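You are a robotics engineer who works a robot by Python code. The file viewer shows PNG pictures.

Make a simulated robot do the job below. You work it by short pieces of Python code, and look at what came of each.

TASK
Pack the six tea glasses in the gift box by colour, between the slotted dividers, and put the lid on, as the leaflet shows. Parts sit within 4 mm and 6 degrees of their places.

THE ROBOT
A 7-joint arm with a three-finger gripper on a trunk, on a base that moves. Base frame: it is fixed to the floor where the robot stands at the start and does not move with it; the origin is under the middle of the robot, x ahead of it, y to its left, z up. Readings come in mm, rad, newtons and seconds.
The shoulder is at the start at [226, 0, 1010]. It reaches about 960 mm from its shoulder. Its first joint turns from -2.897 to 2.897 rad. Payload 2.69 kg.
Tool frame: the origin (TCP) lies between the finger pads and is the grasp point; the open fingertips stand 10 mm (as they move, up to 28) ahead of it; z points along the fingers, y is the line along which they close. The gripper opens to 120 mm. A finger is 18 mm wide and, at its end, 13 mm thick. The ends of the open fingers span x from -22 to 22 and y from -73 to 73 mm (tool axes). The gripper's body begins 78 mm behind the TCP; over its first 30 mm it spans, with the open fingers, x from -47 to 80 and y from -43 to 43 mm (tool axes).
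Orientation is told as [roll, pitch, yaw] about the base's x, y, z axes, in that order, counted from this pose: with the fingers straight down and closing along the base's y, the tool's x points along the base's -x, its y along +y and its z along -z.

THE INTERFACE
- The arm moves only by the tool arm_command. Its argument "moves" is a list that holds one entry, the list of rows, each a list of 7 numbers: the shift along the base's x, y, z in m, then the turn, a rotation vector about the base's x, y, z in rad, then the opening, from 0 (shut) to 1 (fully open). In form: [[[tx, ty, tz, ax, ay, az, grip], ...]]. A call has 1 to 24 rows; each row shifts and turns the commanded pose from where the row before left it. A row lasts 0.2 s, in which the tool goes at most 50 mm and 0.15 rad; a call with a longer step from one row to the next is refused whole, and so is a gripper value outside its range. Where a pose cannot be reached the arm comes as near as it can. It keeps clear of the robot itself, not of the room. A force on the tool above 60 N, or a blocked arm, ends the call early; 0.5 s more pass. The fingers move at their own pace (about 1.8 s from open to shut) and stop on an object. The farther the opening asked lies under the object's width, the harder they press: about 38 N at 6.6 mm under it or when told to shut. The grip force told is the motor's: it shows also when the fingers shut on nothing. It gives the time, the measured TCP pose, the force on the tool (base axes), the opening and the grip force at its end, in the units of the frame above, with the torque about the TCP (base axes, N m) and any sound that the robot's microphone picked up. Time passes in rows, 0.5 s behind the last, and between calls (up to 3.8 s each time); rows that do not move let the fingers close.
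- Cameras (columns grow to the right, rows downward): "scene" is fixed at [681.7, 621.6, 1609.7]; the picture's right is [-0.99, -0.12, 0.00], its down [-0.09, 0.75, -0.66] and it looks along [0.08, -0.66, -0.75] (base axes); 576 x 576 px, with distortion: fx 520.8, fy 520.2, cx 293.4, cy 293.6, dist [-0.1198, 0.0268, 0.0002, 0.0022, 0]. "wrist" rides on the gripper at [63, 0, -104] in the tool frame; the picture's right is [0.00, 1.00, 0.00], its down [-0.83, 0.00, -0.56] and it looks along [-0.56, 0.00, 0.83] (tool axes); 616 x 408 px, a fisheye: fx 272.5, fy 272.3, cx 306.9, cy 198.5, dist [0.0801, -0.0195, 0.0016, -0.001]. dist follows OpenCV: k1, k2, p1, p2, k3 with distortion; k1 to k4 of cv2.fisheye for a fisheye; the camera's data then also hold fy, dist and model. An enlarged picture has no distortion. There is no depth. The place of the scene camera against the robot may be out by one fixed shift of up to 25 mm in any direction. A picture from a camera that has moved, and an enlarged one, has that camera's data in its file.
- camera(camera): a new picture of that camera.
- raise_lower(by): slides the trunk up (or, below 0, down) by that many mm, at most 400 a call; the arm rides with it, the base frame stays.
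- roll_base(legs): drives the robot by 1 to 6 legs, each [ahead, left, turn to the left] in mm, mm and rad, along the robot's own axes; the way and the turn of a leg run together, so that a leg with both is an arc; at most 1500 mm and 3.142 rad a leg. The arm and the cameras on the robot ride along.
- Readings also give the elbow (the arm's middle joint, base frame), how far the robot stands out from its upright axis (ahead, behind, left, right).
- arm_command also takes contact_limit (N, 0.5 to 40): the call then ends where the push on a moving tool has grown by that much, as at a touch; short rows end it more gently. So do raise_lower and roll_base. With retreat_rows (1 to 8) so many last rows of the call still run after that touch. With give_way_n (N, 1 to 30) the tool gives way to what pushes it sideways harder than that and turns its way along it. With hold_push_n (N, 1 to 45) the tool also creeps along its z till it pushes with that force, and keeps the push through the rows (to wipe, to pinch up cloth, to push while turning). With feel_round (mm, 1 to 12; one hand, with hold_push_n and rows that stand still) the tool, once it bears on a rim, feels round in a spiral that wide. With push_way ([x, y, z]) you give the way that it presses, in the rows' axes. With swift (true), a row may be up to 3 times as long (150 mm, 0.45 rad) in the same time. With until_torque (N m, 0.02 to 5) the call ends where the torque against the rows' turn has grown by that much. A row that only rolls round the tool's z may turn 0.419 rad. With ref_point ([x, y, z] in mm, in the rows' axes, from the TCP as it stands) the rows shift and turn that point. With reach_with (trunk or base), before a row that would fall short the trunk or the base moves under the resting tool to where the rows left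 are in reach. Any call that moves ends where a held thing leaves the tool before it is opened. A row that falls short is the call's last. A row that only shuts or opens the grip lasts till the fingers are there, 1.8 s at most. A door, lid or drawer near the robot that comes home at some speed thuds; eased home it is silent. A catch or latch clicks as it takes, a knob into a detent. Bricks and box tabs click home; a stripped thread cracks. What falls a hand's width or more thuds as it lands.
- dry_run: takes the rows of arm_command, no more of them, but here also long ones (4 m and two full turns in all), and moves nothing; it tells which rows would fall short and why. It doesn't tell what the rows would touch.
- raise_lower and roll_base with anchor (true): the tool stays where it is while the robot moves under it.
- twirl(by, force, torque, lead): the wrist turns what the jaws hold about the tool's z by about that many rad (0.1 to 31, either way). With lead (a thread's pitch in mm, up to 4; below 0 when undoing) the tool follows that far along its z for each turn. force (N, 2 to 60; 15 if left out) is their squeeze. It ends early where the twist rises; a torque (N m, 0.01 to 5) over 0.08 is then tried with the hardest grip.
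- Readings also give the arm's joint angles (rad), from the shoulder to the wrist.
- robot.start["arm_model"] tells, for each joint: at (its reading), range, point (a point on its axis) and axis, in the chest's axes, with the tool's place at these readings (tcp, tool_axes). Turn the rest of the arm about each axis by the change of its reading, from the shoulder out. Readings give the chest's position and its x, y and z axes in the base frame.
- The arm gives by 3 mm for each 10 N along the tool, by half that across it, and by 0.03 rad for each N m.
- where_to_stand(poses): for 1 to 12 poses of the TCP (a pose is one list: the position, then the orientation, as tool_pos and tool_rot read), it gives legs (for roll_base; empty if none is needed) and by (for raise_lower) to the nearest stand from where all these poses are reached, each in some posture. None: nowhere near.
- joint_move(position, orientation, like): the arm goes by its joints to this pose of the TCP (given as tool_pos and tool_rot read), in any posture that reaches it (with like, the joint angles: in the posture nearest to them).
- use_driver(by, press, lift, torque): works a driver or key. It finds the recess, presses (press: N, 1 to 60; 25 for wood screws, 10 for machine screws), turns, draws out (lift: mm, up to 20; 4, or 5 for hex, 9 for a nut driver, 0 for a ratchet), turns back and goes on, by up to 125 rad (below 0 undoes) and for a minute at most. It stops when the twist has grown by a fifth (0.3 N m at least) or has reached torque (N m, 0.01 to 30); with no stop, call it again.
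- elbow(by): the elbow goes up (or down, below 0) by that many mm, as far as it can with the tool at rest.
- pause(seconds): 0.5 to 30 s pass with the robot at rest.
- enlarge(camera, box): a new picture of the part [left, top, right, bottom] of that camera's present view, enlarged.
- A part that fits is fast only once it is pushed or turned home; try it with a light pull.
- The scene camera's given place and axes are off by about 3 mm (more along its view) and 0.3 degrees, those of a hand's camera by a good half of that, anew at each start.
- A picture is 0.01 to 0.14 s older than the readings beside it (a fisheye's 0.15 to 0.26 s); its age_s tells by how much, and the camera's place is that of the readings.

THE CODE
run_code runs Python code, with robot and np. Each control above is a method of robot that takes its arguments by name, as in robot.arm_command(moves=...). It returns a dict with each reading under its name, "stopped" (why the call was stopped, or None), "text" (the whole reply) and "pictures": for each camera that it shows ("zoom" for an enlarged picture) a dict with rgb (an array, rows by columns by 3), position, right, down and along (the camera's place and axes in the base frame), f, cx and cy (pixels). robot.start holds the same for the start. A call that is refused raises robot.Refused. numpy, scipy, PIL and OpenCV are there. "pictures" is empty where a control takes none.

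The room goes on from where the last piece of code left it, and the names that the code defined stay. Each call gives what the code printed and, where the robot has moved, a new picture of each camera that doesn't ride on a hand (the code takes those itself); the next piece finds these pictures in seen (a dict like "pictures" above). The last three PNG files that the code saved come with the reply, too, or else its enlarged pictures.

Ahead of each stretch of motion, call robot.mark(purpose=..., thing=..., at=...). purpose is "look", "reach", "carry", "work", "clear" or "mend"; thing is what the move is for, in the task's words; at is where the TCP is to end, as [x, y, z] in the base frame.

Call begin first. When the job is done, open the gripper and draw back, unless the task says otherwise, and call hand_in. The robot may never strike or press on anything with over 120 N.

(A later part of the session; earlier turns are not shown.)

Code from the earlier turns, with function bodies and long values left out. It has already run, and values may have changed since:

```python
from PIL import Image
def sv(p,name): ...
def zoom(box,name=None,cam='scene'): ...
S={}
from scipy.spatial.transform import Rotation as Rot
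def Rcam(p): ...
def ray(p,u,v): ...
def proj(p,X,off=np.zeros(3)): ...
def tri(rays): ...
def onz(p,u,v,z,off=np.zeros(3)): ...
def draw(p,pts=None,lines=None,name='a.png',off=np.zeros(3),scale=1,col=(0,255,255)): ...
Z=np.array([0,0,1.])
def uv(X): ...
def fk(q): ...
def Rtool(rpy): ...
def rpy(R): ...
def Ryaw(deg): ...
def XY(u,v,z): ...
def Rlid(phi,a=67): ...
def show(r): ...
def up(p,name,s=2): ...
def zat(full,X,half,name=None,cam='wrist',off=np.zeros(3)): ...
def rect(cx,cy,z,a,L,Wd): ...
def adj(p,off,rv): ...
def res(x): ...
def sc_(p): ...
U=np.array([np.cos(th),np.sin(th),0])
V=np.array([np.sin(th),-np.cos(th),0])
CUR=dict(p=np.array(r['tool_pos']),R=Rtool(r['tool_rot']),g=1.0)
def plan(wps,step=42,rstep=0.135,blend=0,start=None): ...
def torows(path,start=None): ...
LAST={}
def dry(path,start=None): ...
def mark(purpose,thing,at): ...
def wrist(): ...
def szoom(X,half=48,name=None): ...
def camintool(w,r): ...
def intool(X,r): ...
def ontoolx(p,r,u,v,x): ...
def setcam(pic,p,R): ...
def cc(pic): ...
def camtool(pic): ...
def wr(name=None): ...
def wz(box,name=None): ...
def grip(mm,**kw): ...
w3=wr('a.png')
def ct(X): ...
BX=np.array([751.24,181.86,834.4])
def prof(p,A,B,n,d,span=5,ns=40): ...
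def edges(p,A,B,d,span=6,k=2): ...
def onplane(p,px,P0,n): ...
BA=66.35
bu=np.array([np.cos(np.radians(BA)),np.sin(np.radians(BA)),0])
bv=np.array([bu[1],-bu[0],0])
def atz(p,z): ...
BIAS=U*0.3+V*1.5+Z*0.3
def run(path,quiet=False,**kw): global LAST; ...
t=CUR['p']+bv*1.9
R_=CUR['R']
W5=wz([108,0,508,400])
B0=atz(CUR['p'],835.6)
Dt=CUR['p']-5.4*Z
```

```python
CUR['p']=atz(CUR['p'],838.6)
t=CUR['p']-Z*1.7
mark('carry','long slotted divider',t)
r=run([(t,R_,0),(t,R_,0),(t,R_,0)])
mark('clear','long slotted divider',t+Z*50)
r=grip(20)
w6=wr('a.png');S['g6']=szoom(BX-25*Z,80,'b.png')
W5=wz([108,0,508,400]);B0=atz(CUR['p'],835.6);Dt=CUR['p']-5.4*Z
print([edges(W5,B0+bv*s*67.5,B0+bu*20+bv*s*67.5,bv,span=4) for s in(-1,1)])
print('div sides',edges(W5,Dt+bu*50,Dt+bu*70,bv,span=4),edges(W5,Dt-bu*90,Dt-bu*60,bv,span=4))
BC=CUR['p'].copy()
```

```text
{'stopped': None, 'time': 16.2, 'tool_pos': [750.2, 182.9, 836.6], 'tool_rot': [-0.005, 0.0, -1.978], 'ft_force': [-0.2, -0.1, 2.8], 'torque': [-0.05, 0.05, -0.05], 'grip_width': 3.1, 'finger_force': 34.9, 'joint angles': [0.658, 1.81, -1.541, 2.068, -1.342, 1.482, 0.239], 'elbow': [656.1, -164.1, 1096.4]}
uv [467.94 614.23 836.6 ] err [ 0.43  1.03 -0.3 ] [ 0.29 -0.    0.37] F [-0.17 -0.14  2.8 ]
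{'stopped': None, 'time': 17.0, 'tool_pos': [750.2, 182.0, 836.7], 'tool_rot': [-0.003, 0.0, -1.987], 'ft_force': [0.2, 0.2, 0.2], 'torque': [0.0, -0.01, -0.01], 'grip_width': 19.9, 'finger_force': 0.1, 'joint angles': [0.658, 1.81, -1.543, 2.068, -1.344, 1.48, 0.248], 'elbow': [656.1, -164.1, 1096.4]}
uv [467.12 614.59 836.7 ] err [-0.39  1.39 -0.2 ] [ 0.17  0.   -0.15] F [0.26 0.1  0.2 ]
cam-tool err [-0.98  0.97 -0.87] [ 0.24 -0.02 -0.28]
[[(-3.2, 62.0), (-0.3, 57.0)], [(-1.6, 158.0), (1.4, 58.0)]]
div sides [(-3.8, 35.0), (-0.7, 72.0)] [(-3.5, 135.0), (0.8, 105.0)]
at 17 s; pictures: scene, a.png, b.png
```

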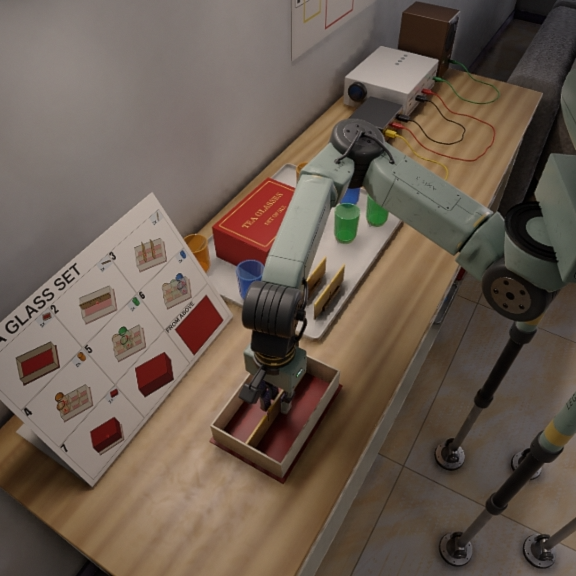

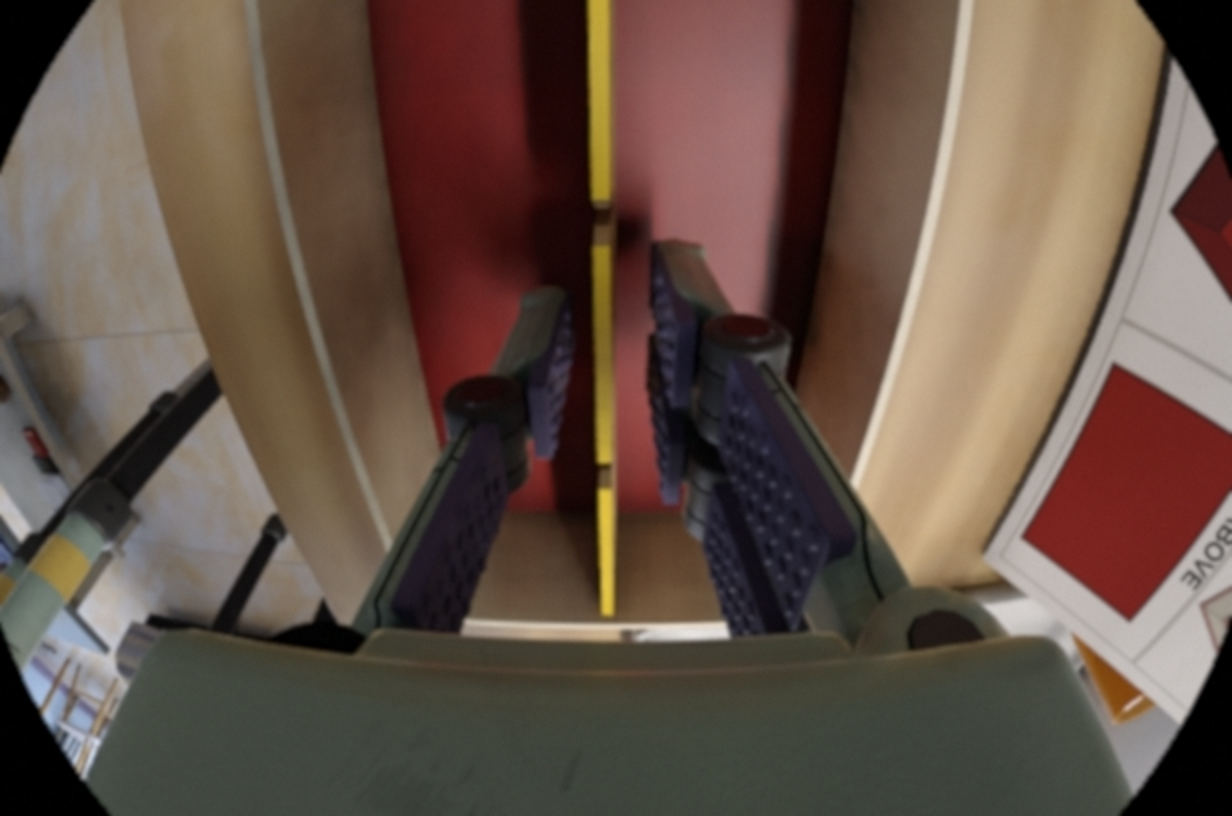

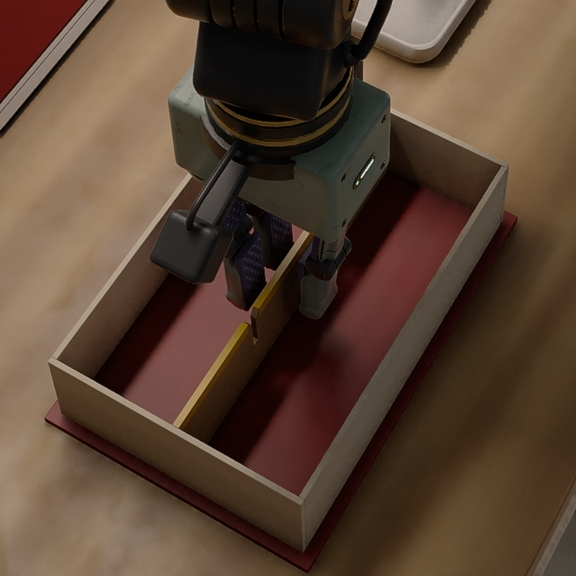

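```python
g=XY(153.3,658.3,838)
mark('reach','first short slotted divider',g)
p0=CUR['p'].copy()
r=run(plan([(atz(p0,893),None,20),(atz(g,893),Ryaw(-113.9),None),(atz(g,870),None,None)],step=36,blend=.5))
w7=wr('a.png');S['g7']=szoom(BX-25*Z,80,'b.png')
W7=wz([168,0,448,280]);Dt=atz(CUR['p'],832.6)
print('div sides',edges(W7,Dt+U*60,Dt+U*80,V,span=5),edges(W7,Dt-U*25,Dt-U*5,V,span=5))
print('ends',edges(W7,Dt-U*32-V,Dt-U*32+V,U,k=1),edges(W7,Dt+U*33-V,Dt+U*33+V,U,span=8,k=2))
```

```text
{'stopped': None, 'time': 20.0, 'tool_pos': [663.9, -122.7, 870.7], 'tool_rot': [-0.001, -0.002, -1.985], 'ft_force': [-1.3, 0.9, -0.4], 'torque': [0.0, -0.04, 0.0], 'grip_width': 19.9, 'finger_force': 0.1, 'joint angles': [1.611, 1.669, -1.311, 2.325, -1.319, 1.691, -0.412], 'elbow': [380.5, -338.6, 1051.8]}
uv [153.35 657.5  870.7 ] err [ 0.05 -0.8   0.7 ] [ 0.06 -0.11  0.17] F [ 0.3  -1.55 -0.4 ]
cam-tool err [ 0.02 -1.64  0.1 ] [-0.   -0.09  0.01]
div sides [(-0.9, 305.0), (2.5, 111.0)] [(-1.5, 125.0), (1.5, 149.0)]
ends [(3.6, 96.0)] [(-3.4, 45.0), (6.0, 54.0)]
at 20 s; pictures: scene, a.png, b.png
```

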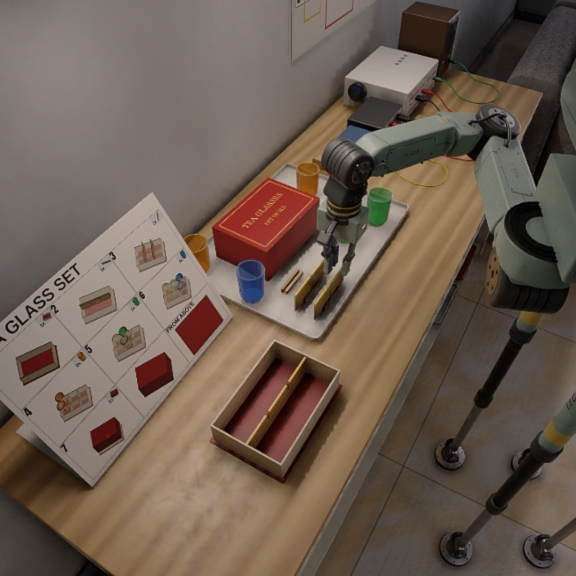

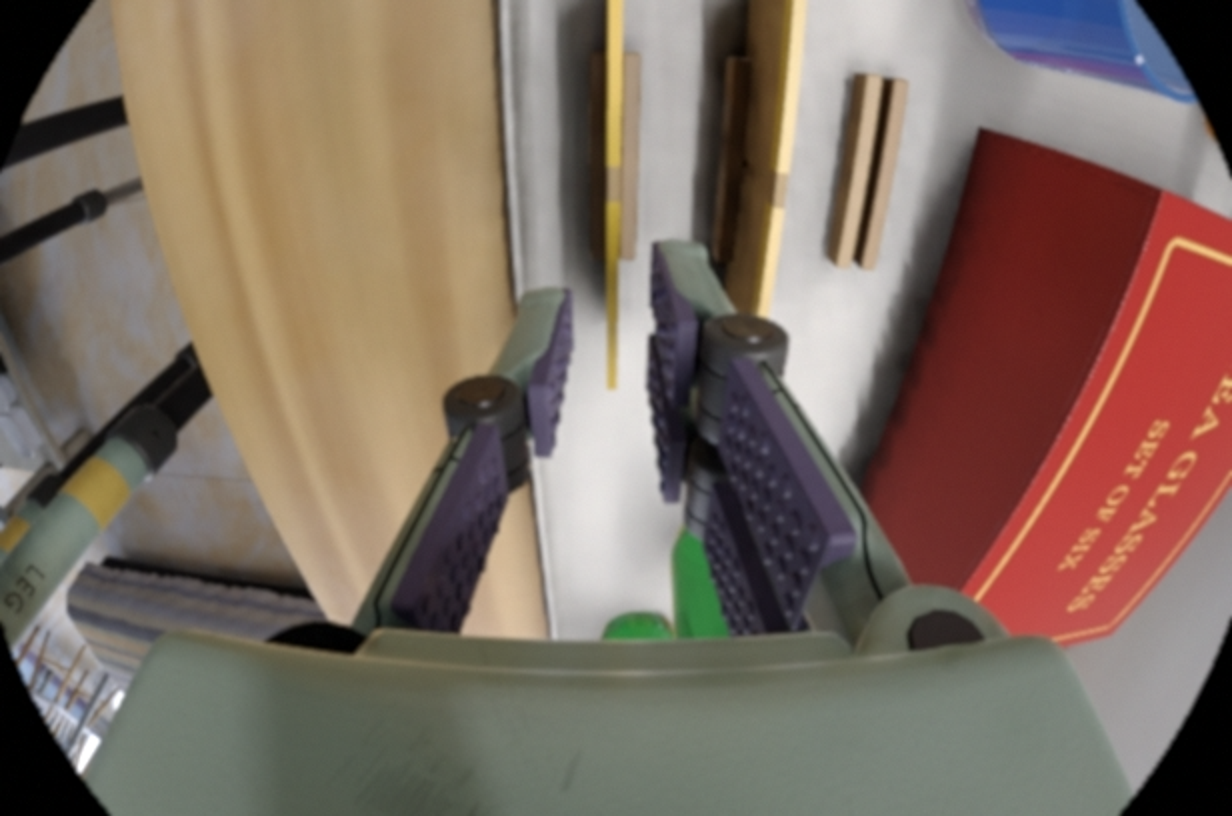

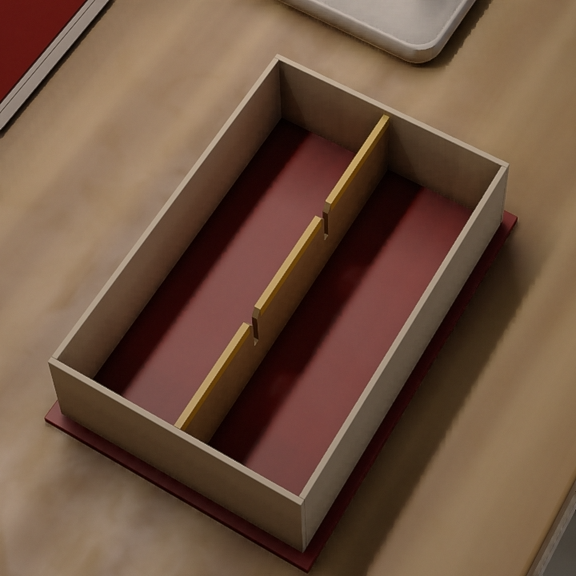

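```python
g=g+V*0.5+U*0.5
path=plan([(g,Ryaw(-114.2),None)],step=25)
r=run(path+[(g,path[-1][1],0.0)])
w8=wr();W8=wz([168,0,448,280],'a.png');Dt=CUR['p']-5*Z
print('div sides',edges(W8,Dt+U*55,Dt+U*70,V,span=4),edges(W8,Dt-U*28,Dt-U*22,V,span=3))
print('ends',edges(W8,Dt-U*32-V,Dt-U*32,U,k=1),edges(W8,Dt+U*33-V,Dt+U*33,U,span=8,k=2))
W8l=wz([380,0,616,236],'b.png');C8=dict(CUR)
sg=sc_(S['g7']);BS=BX+bu*0.05+bv*0.5
for zz in (831,):
    D=atz(BS,zz)
    print([edges(sg,D+bu*a,D+bu*b,bv,span=6,k=3) for a,b in[(-90,-50),(-20,20),(50,85)]])
print([edges(sg,BS+bv*s*67.5-bu*80,BS+bv*s*67.5+bu*80,bv,span=4) for s in(-1,1)])
```

```text
{'stopped': None, 'time': 21.7, 'tool_pos': [665.2, -124.1, 839.3], 'tool_rot': [0.0, -0.002, -1.991], 'ft_force': [-0.1, -0.5, 1.1], 'torque': [-0.01, -0.02, 0.01], 'grip_width': 3.5, 'finger_force': 34.0, 'joint angles': [1.614, 1.621, -1.384, 2.347, -1.403, 1.669, -0.403], 'elbow': [378.8, -339.5, 1035.3]}
uv [152.59 659.25 839.3 ] err [-1.21  0.45  1.3 ] [ 0.   -0.11  0.12] F [-0.5   0.11  1.1 ]
cam-tool err [-0.99 -1.38  0.7 ] [ 0.01 -0.09  0.04]
div sides [(-1.7, 348.0), (1.7, 254.0)] [(-2.3, 161.0), (1.6, 306.0)]
ends [(2.3, 126.0)] [(-3.9, 59.0), (5.7, 66.0)]
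[[(-3.4, 39.0), (-1.2, 206.0), (2.4, 227.0)], [(-3.9, 32.0), (-1.7, 199.0), (1.8, 142.0)], [(-4.3, 30.0), (-2.2, 207.0), (1.3, 138.0)]]
[[(-1.4, 137.0), (1.5, 153.0)], [(-1.5, 154.0), (1.4, 64.0)]]
at 22 s; pictures: scene, a.png, b.png
```

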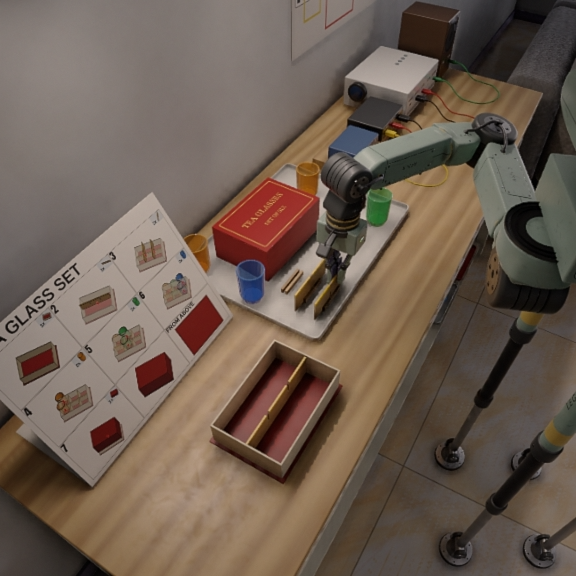

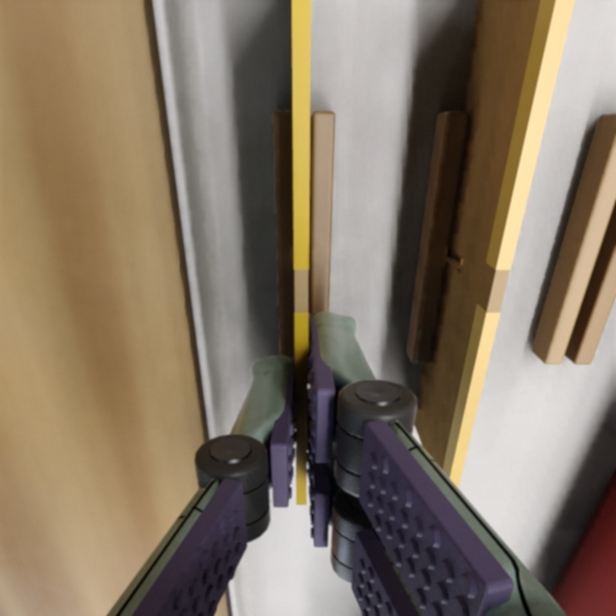

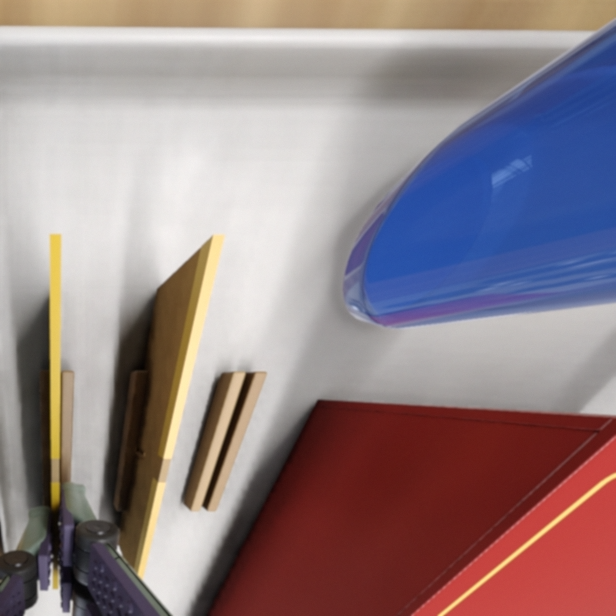

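```python
BC=XY(467.2,613.0,835)
h=atz(BC+bu*33.9+bv*33.5,901)
mark('carry','first short slotted divider',atz(h,837))
p0=CUR['p'].copy()
path=plan([(atz(p0,915),None,None),(atz(h,920),Ryaw(BA-90),None),(h,None,None)],step=36,blend=.5);dry(path)
r=run(path)
w9=wr();W9=wz([168,0,448,280],'a.png');W9b=wz([258,25,358,125],'b.png');S['g9']=szoom(BX+bu*34+Z*10,60,'c.png')
```

```text
every row is in reach
{'stopped': None, 'time': 25.3, 'tool_pos': [795.9, 202.0, 899.4], 'tool_rot': [-0.003, -0.001, -0.407], 'ft_force': [0.3, -0.6, -0.2], 'torque': [-0.01, 0.0, 0.0], 'grip_width': 3.5, 'finger_force': 34.7, 'joint angles': [0.555, 1.763, -1.388, 1.854, -1.335, 1.693, -1.401], 'elbow': [676.8, -135.6, 1087.2]}
uv [503.74 648.46 899.4 ] err [ 2.67  1.93 -1.6 ] [-0.06 -0.17  0.33] F [-0.43  0.52 -0.2 ]
cam-tool err [ 1.43  2.3  -1.25] [-0.14 -0.14  0.13]
at 25 s; pictures: scene, a.png, b.png, c.png
```

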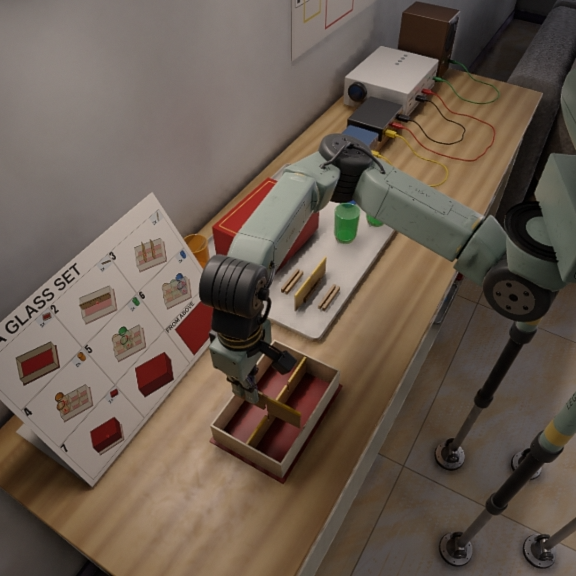

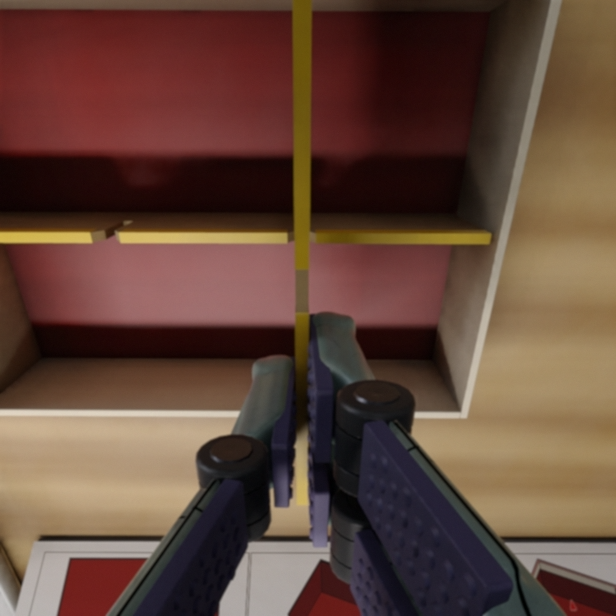

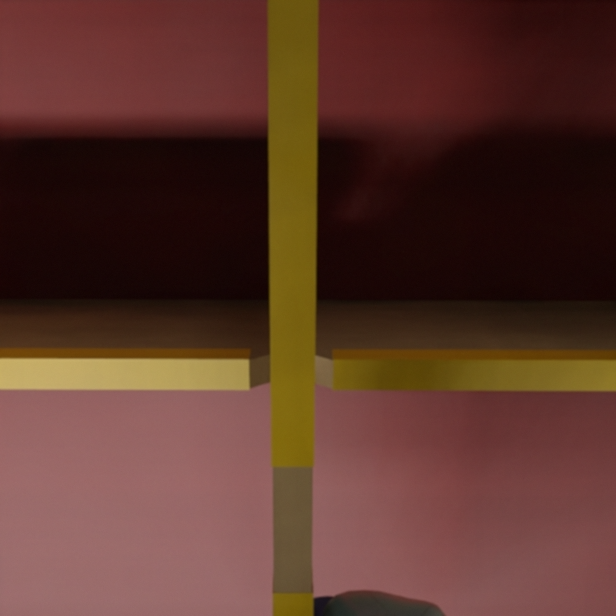

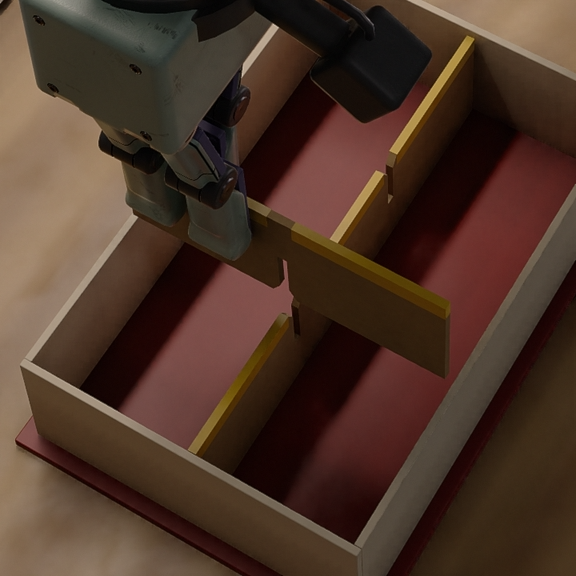

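```python
def slotmeas(Wa,Wb,sgn):
    for zz in (831,833):
        D=atz(CUR['p']-bv*33.5,zz)
        print(zz,'long v',edges(Wb,D-bu*25,D-bu*7,bv,span=6,k=3),edges(Wb,D+bu*7,D+bu*25,bv,span=6,k=3))
        e=edges(Wb,D-bu*25,D-bu*7,bv,span=6,k=2);dv=(e[0][0]+e[1][0])/2;D=D+bv*dv
        print('  slot u',edges(Wb,D-bv*.8,D+bv*.8,bu,span=9,k=4),'other',edges(Wa,D-sgn*bu*68-bv*.8,D-sgn*bu*68+bv*.8,bu,span=9,k=3),'end',edges(Wa,D+sgn*bu*65-bv*.8,D+sgn*bu*65+bv*.8,bu,span=4,k=2))
        print('  long dir',edges(Wa,D-bu*60,D-bu*40,bv,span=4,k=2),edges(Wa,D+bu*40,D+bu*60,bv,span=4,k=2))
        Rm=atz(CUR['p']-bv*33.5,zz+4);print('  far rim',edges(Wa,Rm+bv*67.5-bu*60,Rm+bv*67.5-bu*40,bv,span=6,k=2))
    Dt=CUR['p']-6*Z
    print('held',edges(Wa,Dt-bv*55,Dt-bv*70,bu,span=4),edges(Wa,Dt+bv*28,Dt+bv*22,bu,span=3),edges(Wa,Dt-bv*33.5-bu,Dt-bv*33.5,bv,span=8,k=2))
slotmeas(W9,W9b,1)
```

```text
831 long v [(-3.4, 65.0), (-2.3, 266.0), (1.0, 130.0)] [(-3.5, 64.0), (-2.4, 27.0), (0.9, 67.0)]
  slot u [(-5.8, 213.0), (-3.3, 107.0), (1.9, 76.0), (4.0, 75.0)] other [(-5.0, 121.0), (-0.1, 67.0), (4.5, 77.0)] end [(-0.9, 100.0), (1.8, 108.0)]
  long dir [(-1.8, 194.0), (1.8, 122.0)] [(-2.0, 102.0), (1.5, 109.0)]
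  far rim [(-2.9, 138.0), (0.1, 60.0)]
833 long v [(-3.7, 65.0), (-2.6, 264.0), (0.7, 131.0)] [(-3.8, 64.0), (-2.7, 28.0), (0.5, 67.0)]
  slot u [(-5.7, 218.0), (-3.3, 106.0), (1.9, 76.0), (4.0, 76.0)] other [(-4.2, 122.0), (0.7, 66.0), (5.3, 78.0)] end [(-1.7, 101.0), (1.0, 108.0)]
  long dir [(-1.8, 196.0), (1.7, 124.0)] [(-2.0, 102.0), (1.4, 111.0)]
  far rim [(-4.0, 139.0), (-1.0, 60.0)]
held [(-2.2, 95.0), (1.2, 104.0)] [(-2.8, 58.0), (1.5, 187.0)] [(-5.0, 53.0), (4.7, 45.0)]
at 25 s; pictures: none, as the robot has not moved
```

```python
t=CUR['p']-bu*0.35-bv*0.7
r=run(plan([(atz(t,893),None,None),(atz(t,833),None,None)],step=6),contact_limit=4)
w10=wr();W10=wz([168,0,448,280],'a.png');S['g10']=szoom(BX+bu*34-Z*10,60,'c.png')
```

```text
{'stopped': "stopped in row 10: the force on the tool changed by as much as was asked; the commanded pose now lies on the row's line, as far along as the tool got", 'time': 28.0, 'tool_pos': [792.4, 200.2, 857.8], 'tool_rot': [0.0, 0.002, -0.411], 'ft_force': [-0.5, -0.2, 0.8], 'torque': [-0.05, 0.0, 0.01], 'grip_width': 3.5, 'finger_force': 35.4, 'joint angles': [0.569, 1.71, -1.452, 1.899, -1.398, 1.635, -1.386], 'elbow': [676.7, -138.7, 1064.5]}
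CUR [500.72 645.83 857.5 ]
cam-tool err [-0.24  0.68  1.45] [ 0.04 -0.02  0.08]
at 28 s; pictures: scene, a.png, c.png
```

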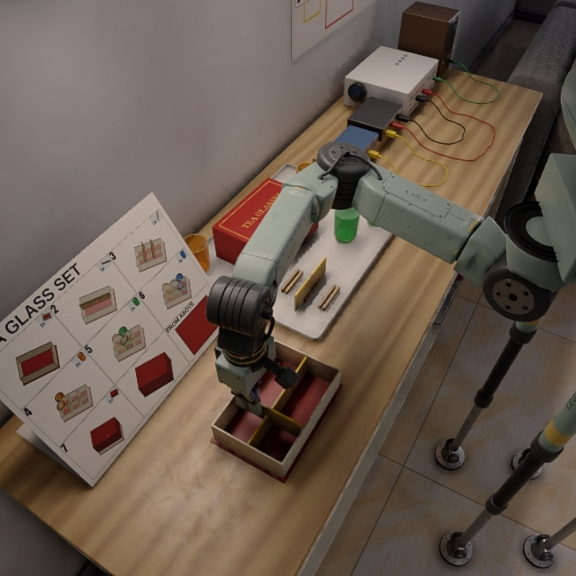

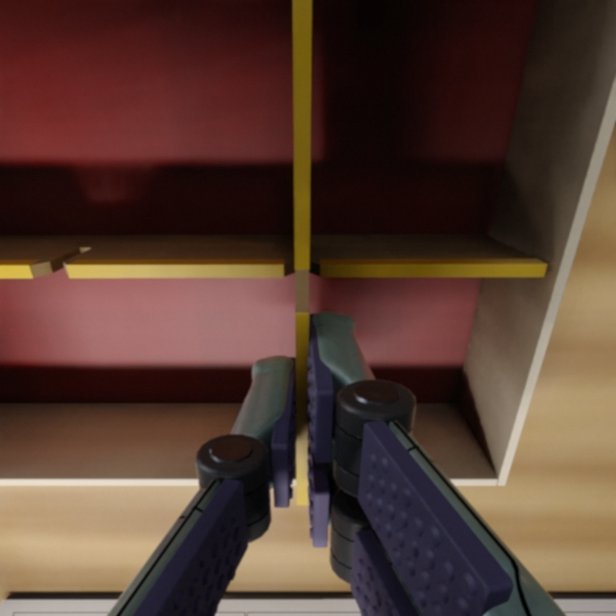

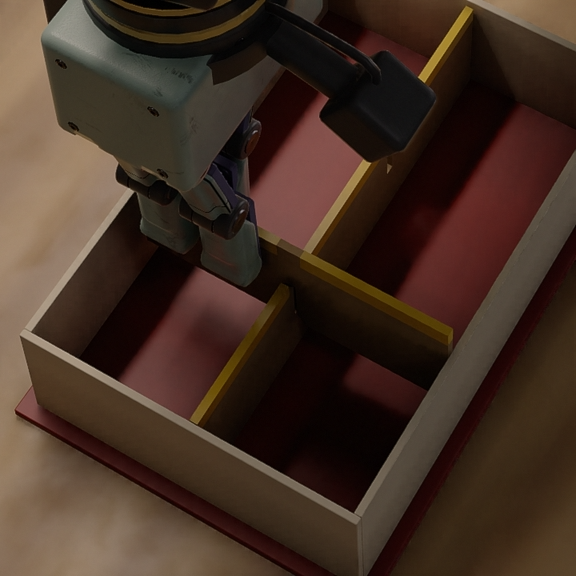

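```python
W10b=wz([258,45,358,145],'b.png');slotmeas(W10,W10b,1)
szoom(BX+bu*34-bv*20,48,'c.png');print(r['text'])
```

```text
831 long v [(-2.9, 73.0), (-1.5, 222.0), (1.9, 78.0)] [(-3.1, 65.0), (-1.8, 48.0), (1.6, 87.0)]
  slot u [(-5.4, 251.0), (-2.4, 155.0), (1.4, 167.0), (4.4, 89.0)] other [(-5.0, 132.0), (0.7, 96.0), (4.5, 108.0)] end [(-0.4, 105.0), (3.1, 121.0)]
  long dir [(-1.5, 223.0), (2.0, 112.0)] [(-2.3, 77.0), (1.2, 103.0)]
  far rim [(-0.6, 164.0), (2.4, 63.0)]
833 long v [(-3.3, 74.0), (-1.9, 227.0), (1.4, 80.0)] [(-3.5, 66.0), (-2.2, 50.0), (1.1, 88.0)]
  slot u [(-5.3, 253.0), (-2.4, 152.0), (1.4, 165.0), (4.3, 90.0)] other [(-3.9, 133.0), (1.8, 95.0), (5.5, 109.0)] end [(-1.4, 106.0), (2.0, 122.0)]
  long dir [(-1.5, 225.0), (2.0, 114.0)] [(-2.2, 78.0), (1.2, 105.0)]
  far rim [(-2.1, 166.0), (0.9, 64.0)]
held [(-2.2, 112.0), (1.2, 129.0)] [(-2.8, 64.0), (1.6, 199.0)] [(-5.0, 51.0), (4.7, 52.0)]
time: 28.0
tool_pos: [792.4, 200.2, 857.8]
tool_rot: [0.0, 0.002, -0.411]
ft_force: [-0.5, -0.2, 0.8]
torque: [-0.05, 0.0, 0.01]
grip_width: 3.5
finger_force: 35.4
joint angles: [0.569, 1.71, -1.452, 1.899, -1.398, 1.635, -1.386]
elbow: [676.7, -138.7, 1064.5]
joints allow a turn about the tool's z of: [4.538, -1.571]
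trunk travel left (down, up): [-587.0, 26.0]
robot x, y, heading: [133.8, 17.2, 0.0]
stands out: [708.0, 306.0, 306.0, 306.0]
chest position: [260.0, 19.4, 1011.1]
chest axes: [[1.0, 0.0, -0.0001], [0.0, 1.0, 0.0], [0.0001, 0.0, 1.0]]
stopped in row 10: the force on the tool changed by as much as was asked; the commanded pose now lies on the row's line, as far along as the tool got
at 28 s; pictures: b.png, c.png
```

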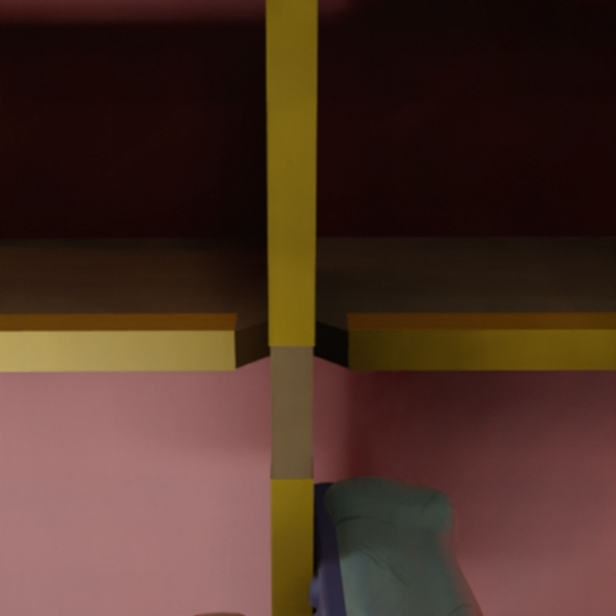

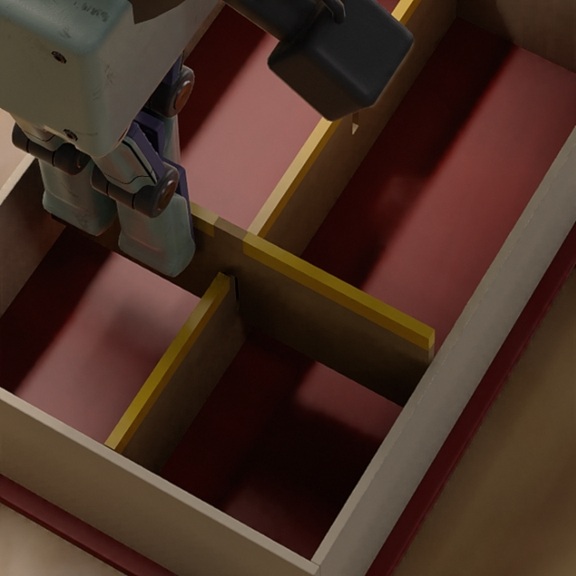

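```python
mark('work','first short slotted divider',atz(t,837))
r=run(plan([(atz(t,834),None,None)],step=4),contact_limit=12)
w10=wr();W10=wz([168,0,448,280],'a.png');W10b=wz([258,60,358,160],'b.png');slotmeas(W10,W10b,1);S['g10']=szoom(BX+bu*34-Z*10,60,'c.png')
```

```text
{'stopped': "stopped in row 7: the force on the tool changed by as much as was asked; the commanded pose now lies on the row's line, as far along as the tool got", 'time': 30.3, 'tool_pos': [792.6, 199.8, 839.7], 'tool_rot': [0.0, 0.0, -0.411], 'ft_force': [-1.5, 0.0, 3.4], 'torque': [-0.05, -0.02, -0.03], 'grip_width': 3.5, 'finger_force': 34.9, 'joint angles': [0.569, 1.688, -1.487, 1.906, -1.431, 1.611, -1.386], 'elbow': [677.0, -143.0, 1052.6]}
CUR [500.72 645.83 839.4 ]
cam-tool err [-1.    1.22  0.73] [-0.03 -0.01 -0.01]
831 long v [(-3.2, 75.0), (-1.5, 216.0), (1.9, 85.0)] [(-3.4, 77.0), (-1.7, 63.0), (1.7, 176.0)]
  slot u [(-5.7, 204.0), (-2.5, 83.0), (1.2, 251.0), (4.1, 127.0)] other [(0.1, 74.0), (2.0, 33.0), (3.7, 141.0)] end [(0.2, 121.0), (2.3, 40.0)]
  long dir [(-1.6, 211.0), (1.9, 119.0)] [(-2.2, 72.0), (1.2, 125.0)]
  far rim [(-0.8, 164.0), (2.2, 75.0)]
833 long v [(-3.7, 76.0), (-2.0, 219.0), (1.3, 84.0)] [(-3.9, 79.0), (-2.2, 63.0), (1.1, 174.0)]
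  slot u [(-5.6, 205.0), (-2.5, 85.0), (1.2, 255.0), (4.0, 127.0)] other [(1.3, 76.0), (3.2, 34.0), (4.8, 144.0)] end [(-1.0, 121.0), (3.0, 92.0)]
  long dir [(-1.5, 215.0), (1.9, 121.0)] [(-2.2, 73.0), (1.2, 129.0)]
  far rim [(-2.6, 166.0), (0.3, 76.0)]
held [(-2.2, 137.0), (1.3, 178.0)] [(-2.1, 214.0), (1.5, 180.0)] [(-5.0, 51.0), (4.7, 46.0)]
at 30 s; pictures: scene, a.png, b.png, c.png
```

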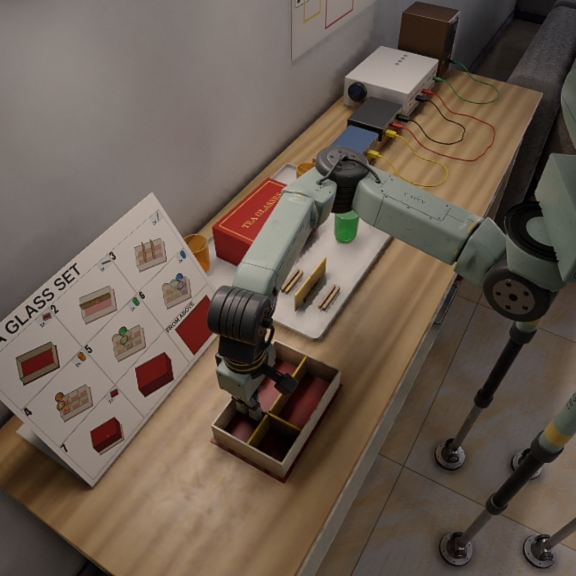

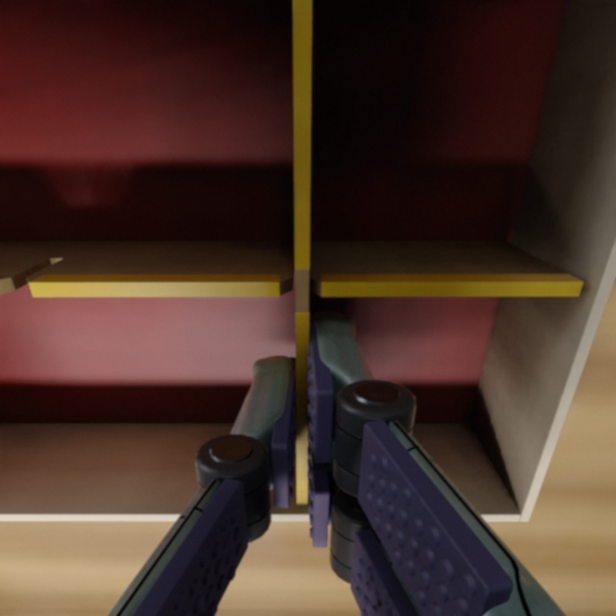

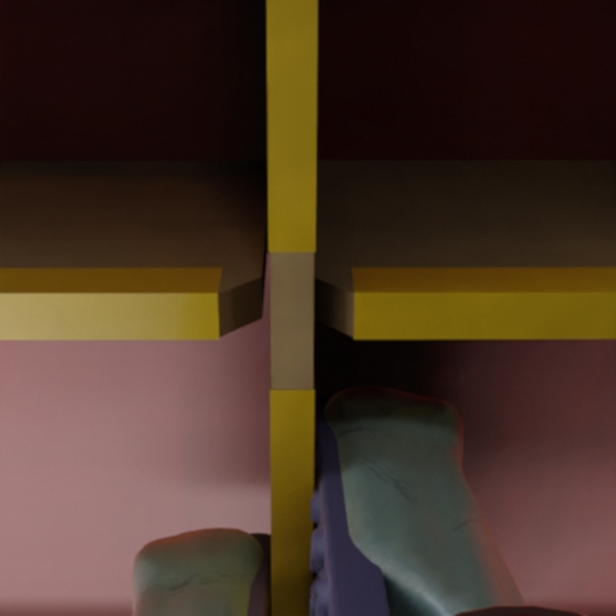

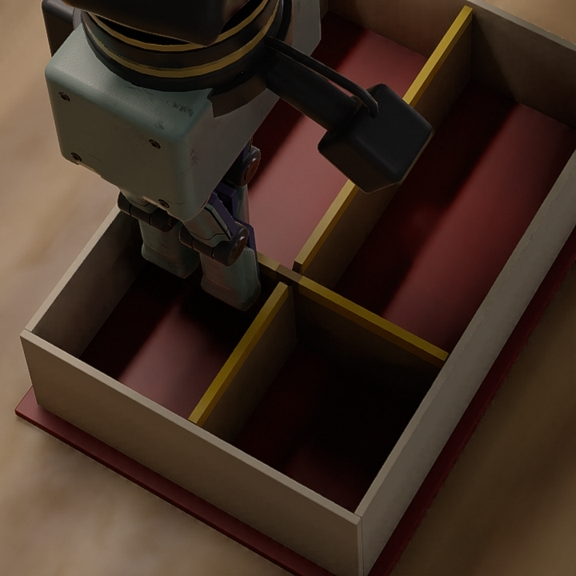

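```python
def crop(p,c,half,name,s=6):
    im=Image.fromarray(p['rgb']).crop((int(c[0]-half),int(c[1]-half),int(c[0]+half),int(c[1]+half)));im.resize((im.width*s,im.height*s),Image.BICUBIC).save(name)
def flush(sgn):
    D=atz(BS+sgn*bu*34,831);sg=sc_(szoom(D,48));crop(sg,proj(sg,D)[0],60,'a.png')
    print('long v',edges(sg,D+bu*8,D+bu*25,bv,span=4),edges(sg,D-bu*8,D-bu*25,bv,span=4))
    print('slot u',edges(sg,D-bv*.8,D+bv*.8,bu,span=8,k=4))
    print('short u',edges(sg,D-bv*8,D-bv*25,bu,span=4,k=3),edges(sg,D-bv*40,D-bv*58,bu,span=4,k=3))
    print('mark v',edges(sg,D-bu*.8,D+bu*.8,bv,span=8,k=2))
flush(1)
```

```text
long v [(-3.0, 67.0), (0.4, 189.0)] [(-2.7, 189.0), (0.7, 64.0)]
slot u [(-5.4, 166.0), (-1.6, 57.0), (1.5, 171.0), (4.3, 151.0)]
short u [(-1.9, 174.0), (0.2, 4.0), (1.5, 121.0)] [(-2.0, 79.0), (1.4, 105.0), (3.8, 3.0)]
mark v [(-5.5, 56.0), (4.2, 90.0)]
at 30 s; pictures: a.png
```

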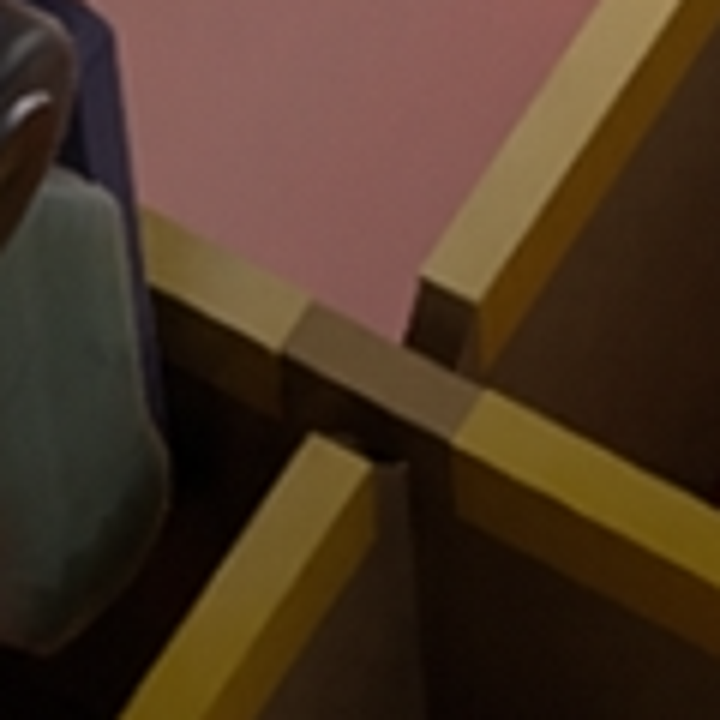

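```python
p0=CUR['p'].copy()
mark('clear','first short slotted divider',atz(p0,890))
grip(20,quiet=True)
g=XY(153.8,703.8,838)
mark('reach','second short slotted divider',g)
r=run(plan([(atz(p0,893),None,20),(atz(g,900),Ryaw(-114.1),None),(atz(g,870),None,None)],step=36,blend=.5))
w7=wr('a.png');S['g7']=szoom(BX-25*Z,80,'b.png')
W7=wz([168,0,448,280]);Dt=atz(CUR['p'],831.5)
print('div sides',edges(W7,Dt+U*60,Dt+U*80,V,span=5),edges(W7,Dt-U*25,Dt-U*5,V,span=5))
print('ends',edges(W7,Dt-U*32-V,Dt-U*32+V,U,k=1),edges(W7,Dt+U*33-V,Dt+U*33+V,U,span=8,k=2))
```

```text
{'stopped': None, 'time': 34.8, 'tool_pos': [706.1, -140.7, 870.3], 'tool_rot': [-0.002, -0.004, -1.989], 'ft_force': [-0.3, -0.7, -0.9], 'torque': [0.04, 0.0, -0.02], 'grip_width': 20.1, 'finger_force': 0.1, 'joint angles': [1.545, 1.742, -1.382, 2.18, -1.323, 1.628, -0.494], 'elbow': [403.8, -334.0, 1079.4]}
uv [153.75 703.37 870.3 ] err [-0.05 -0.43  0.3 ] [ 0.12 -0.23  0.14] F [-0.76  0.01 -0.9 ]
cam-tool err [ 0.04 -0.72  0.22] [ 0.15 -0.19  0.09]
div sides [(-2.3, 277.0), (1.1, 111.0)] [(-3.0, 101.0), (0.1, 114.0)]
ends [(-0.9, 39.0)] [(-6.3, 41.0), (3.4, 51.0)]
at 35 s; pictures: scene, a.png, b.png
```

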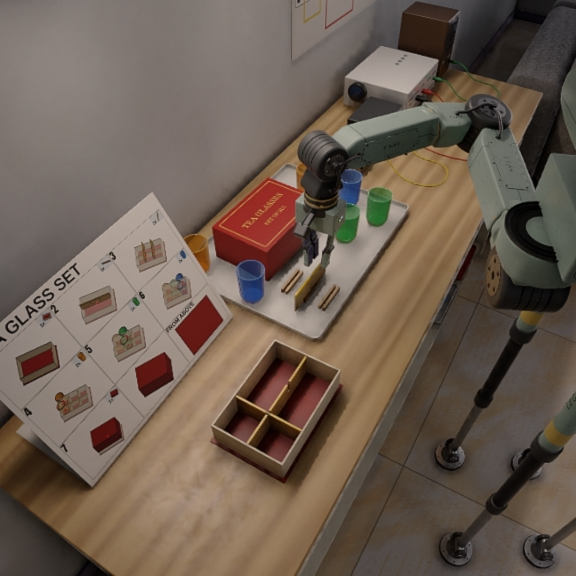

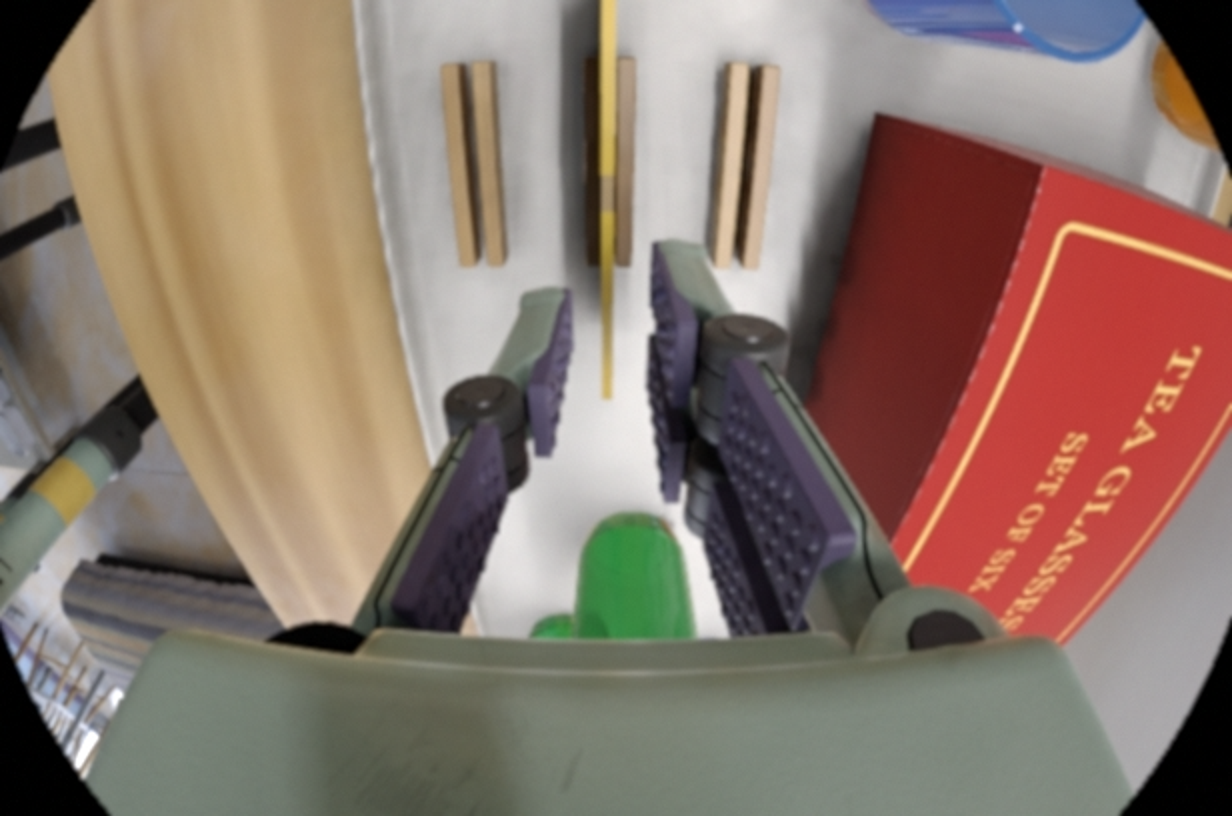

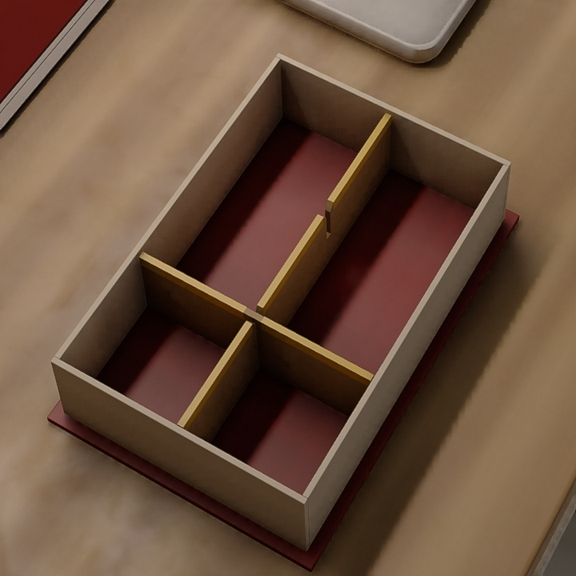

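```python
g=g-V*0.7-U*1.9
path=plan([(g,Ryaw(-114.4),None)],step=25)
r=run(path+[(g,path[-1][1],0.0)])
W8=wz([168,0,448,280]);Dt=CUR['p']-6*Z
e=edges(W8,Dt+U*33-V,Dt+U*33,U,span=8,k=2);print('mark',e);off=33+(e[0][0]+e[1][0])/2
assert abs(off-33.5)<2.5 and 2.5<r['grip_width']<4.5
BC=BC-bv*1.2-bu*0.5
h=atz(BC-bu*33.9+bv*off,901)
mark('carry','second short slotted divider',atz(h,837))
p0=CUR['p'].copy()
r=run(plan([(atz(p0,915),None,None),(atz(h,920),Ryaw(BA-90),None),(h,None,None)],step=36,blend=.5))
w9=wr();W9=wz([168,0,448,280],'a.png');W9b=wz([258,25,358,125],'b.png');S['g9']=szoom(BX-bu*34+Z*10,60,'c.png');slotmeas(W9,W9b,-1)
```

```text
{'stopped': None, 'time': 36.5, 'tool_pos': [706.9, -143.4, 839.2], 'tool_rot': [0.002, -0.001, -1.997], 'ft_force': [-0.8, 0.1, 0.0], 'torque': [0.04, 0.07, 0.06], 'grip_width': 3.5, 'finger_force': 35.0, 'joint angles': [1.553, 1.703, -1.452, 2.204, -1.395, 1.587, -0.487], 'elbow': [399.4, -337.7, 1062.2]}
uv [151.6  705.19 839.2 ] err [-0.3   2.09  1.2 ] [-0.11 -0.06 -0.02] F [-0.23 -0.77  0.  ]
mark [(-4.3, 59.0), (5.5, 73.0)]
{'stopped': None, 'time': 40.1, 'tool_pos': [762.7, 137.1, 903.9], 'tool_rot': [-0.003, 0.003, -0.407], 'ft_force': [-0.3, -0.1, -0.4], 'torque': [0.02, 0.0, 0.03], 'grip_width': 3.5, 'finger_force': 34.9, 'joint angles': [0.761, 1.749, -1.333, 2.03, -1.302, 1.702, -1.426], 'elbow': [637.3, -194.8, 1083.7]}
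uv [430.98 644.02 903.9 ] err [-1.79 -1.35  2.9 ] [ 0.17 -0.17  0.33] F [-0.21 -0.23 -0.4 ]
cam-tool err [-1.96  0.31  0.83] [ 0.07 -0.09  0.16]
831 long v [(-1.2, 73.0), (-0.1, 291.0), (3.2, 167.0)] [(-1.4, 68.0), (-0.3, 143.0), (3.0, 96.0)]
  slot u [(-3.3, 150.0), (1.9, 105.0), (4.0, 35.0), (7.2, 61.0)] other [(-4.2, 159.0), (-1.0, 152.0), (2.4, 117.0)] end [(2.2, 194.0), (3.6, 90.0)]
  long dir [(-1.7, 248.0), (1.9, 249.0)] [(-2.3, 156.0), (1.3, 142.0)]
  far rim [(-2.0, 186.0), (1.1, 66.0)]
833 long v [(-1.6, 73.0), (-0.4, 294.0), (2.8, 166.0)] [(-1.8, 69.0), (-0.6, 141.0), (2.6, 98.0)]
  slot u [(-3.2, 151.0), (1.9, 105.0), (4.0, 36.0), (7.1, 61.0)] other [(-4.9, 161.0), (-1.7, 154.0), (1.5, 118.0)] end [(0.0, 58.0), (2.9, 195.0)]
  long dir [(-1.7, 247.0), (1.9, 249.0)] [(-2.2, 158.0), (1.2, 144.0)]
  far rim [(-3.1, 186.0), (-0.1, 66.0)]
held [(-2.2, 80.0), (1.2, 84.0)] [(-2.8, 67.0), (1.6, 213.0)] [(-5.0, 53.0), (4.8, 56.0)]
at 40 s; pictures: scene, a.png, b.png, c.png
```

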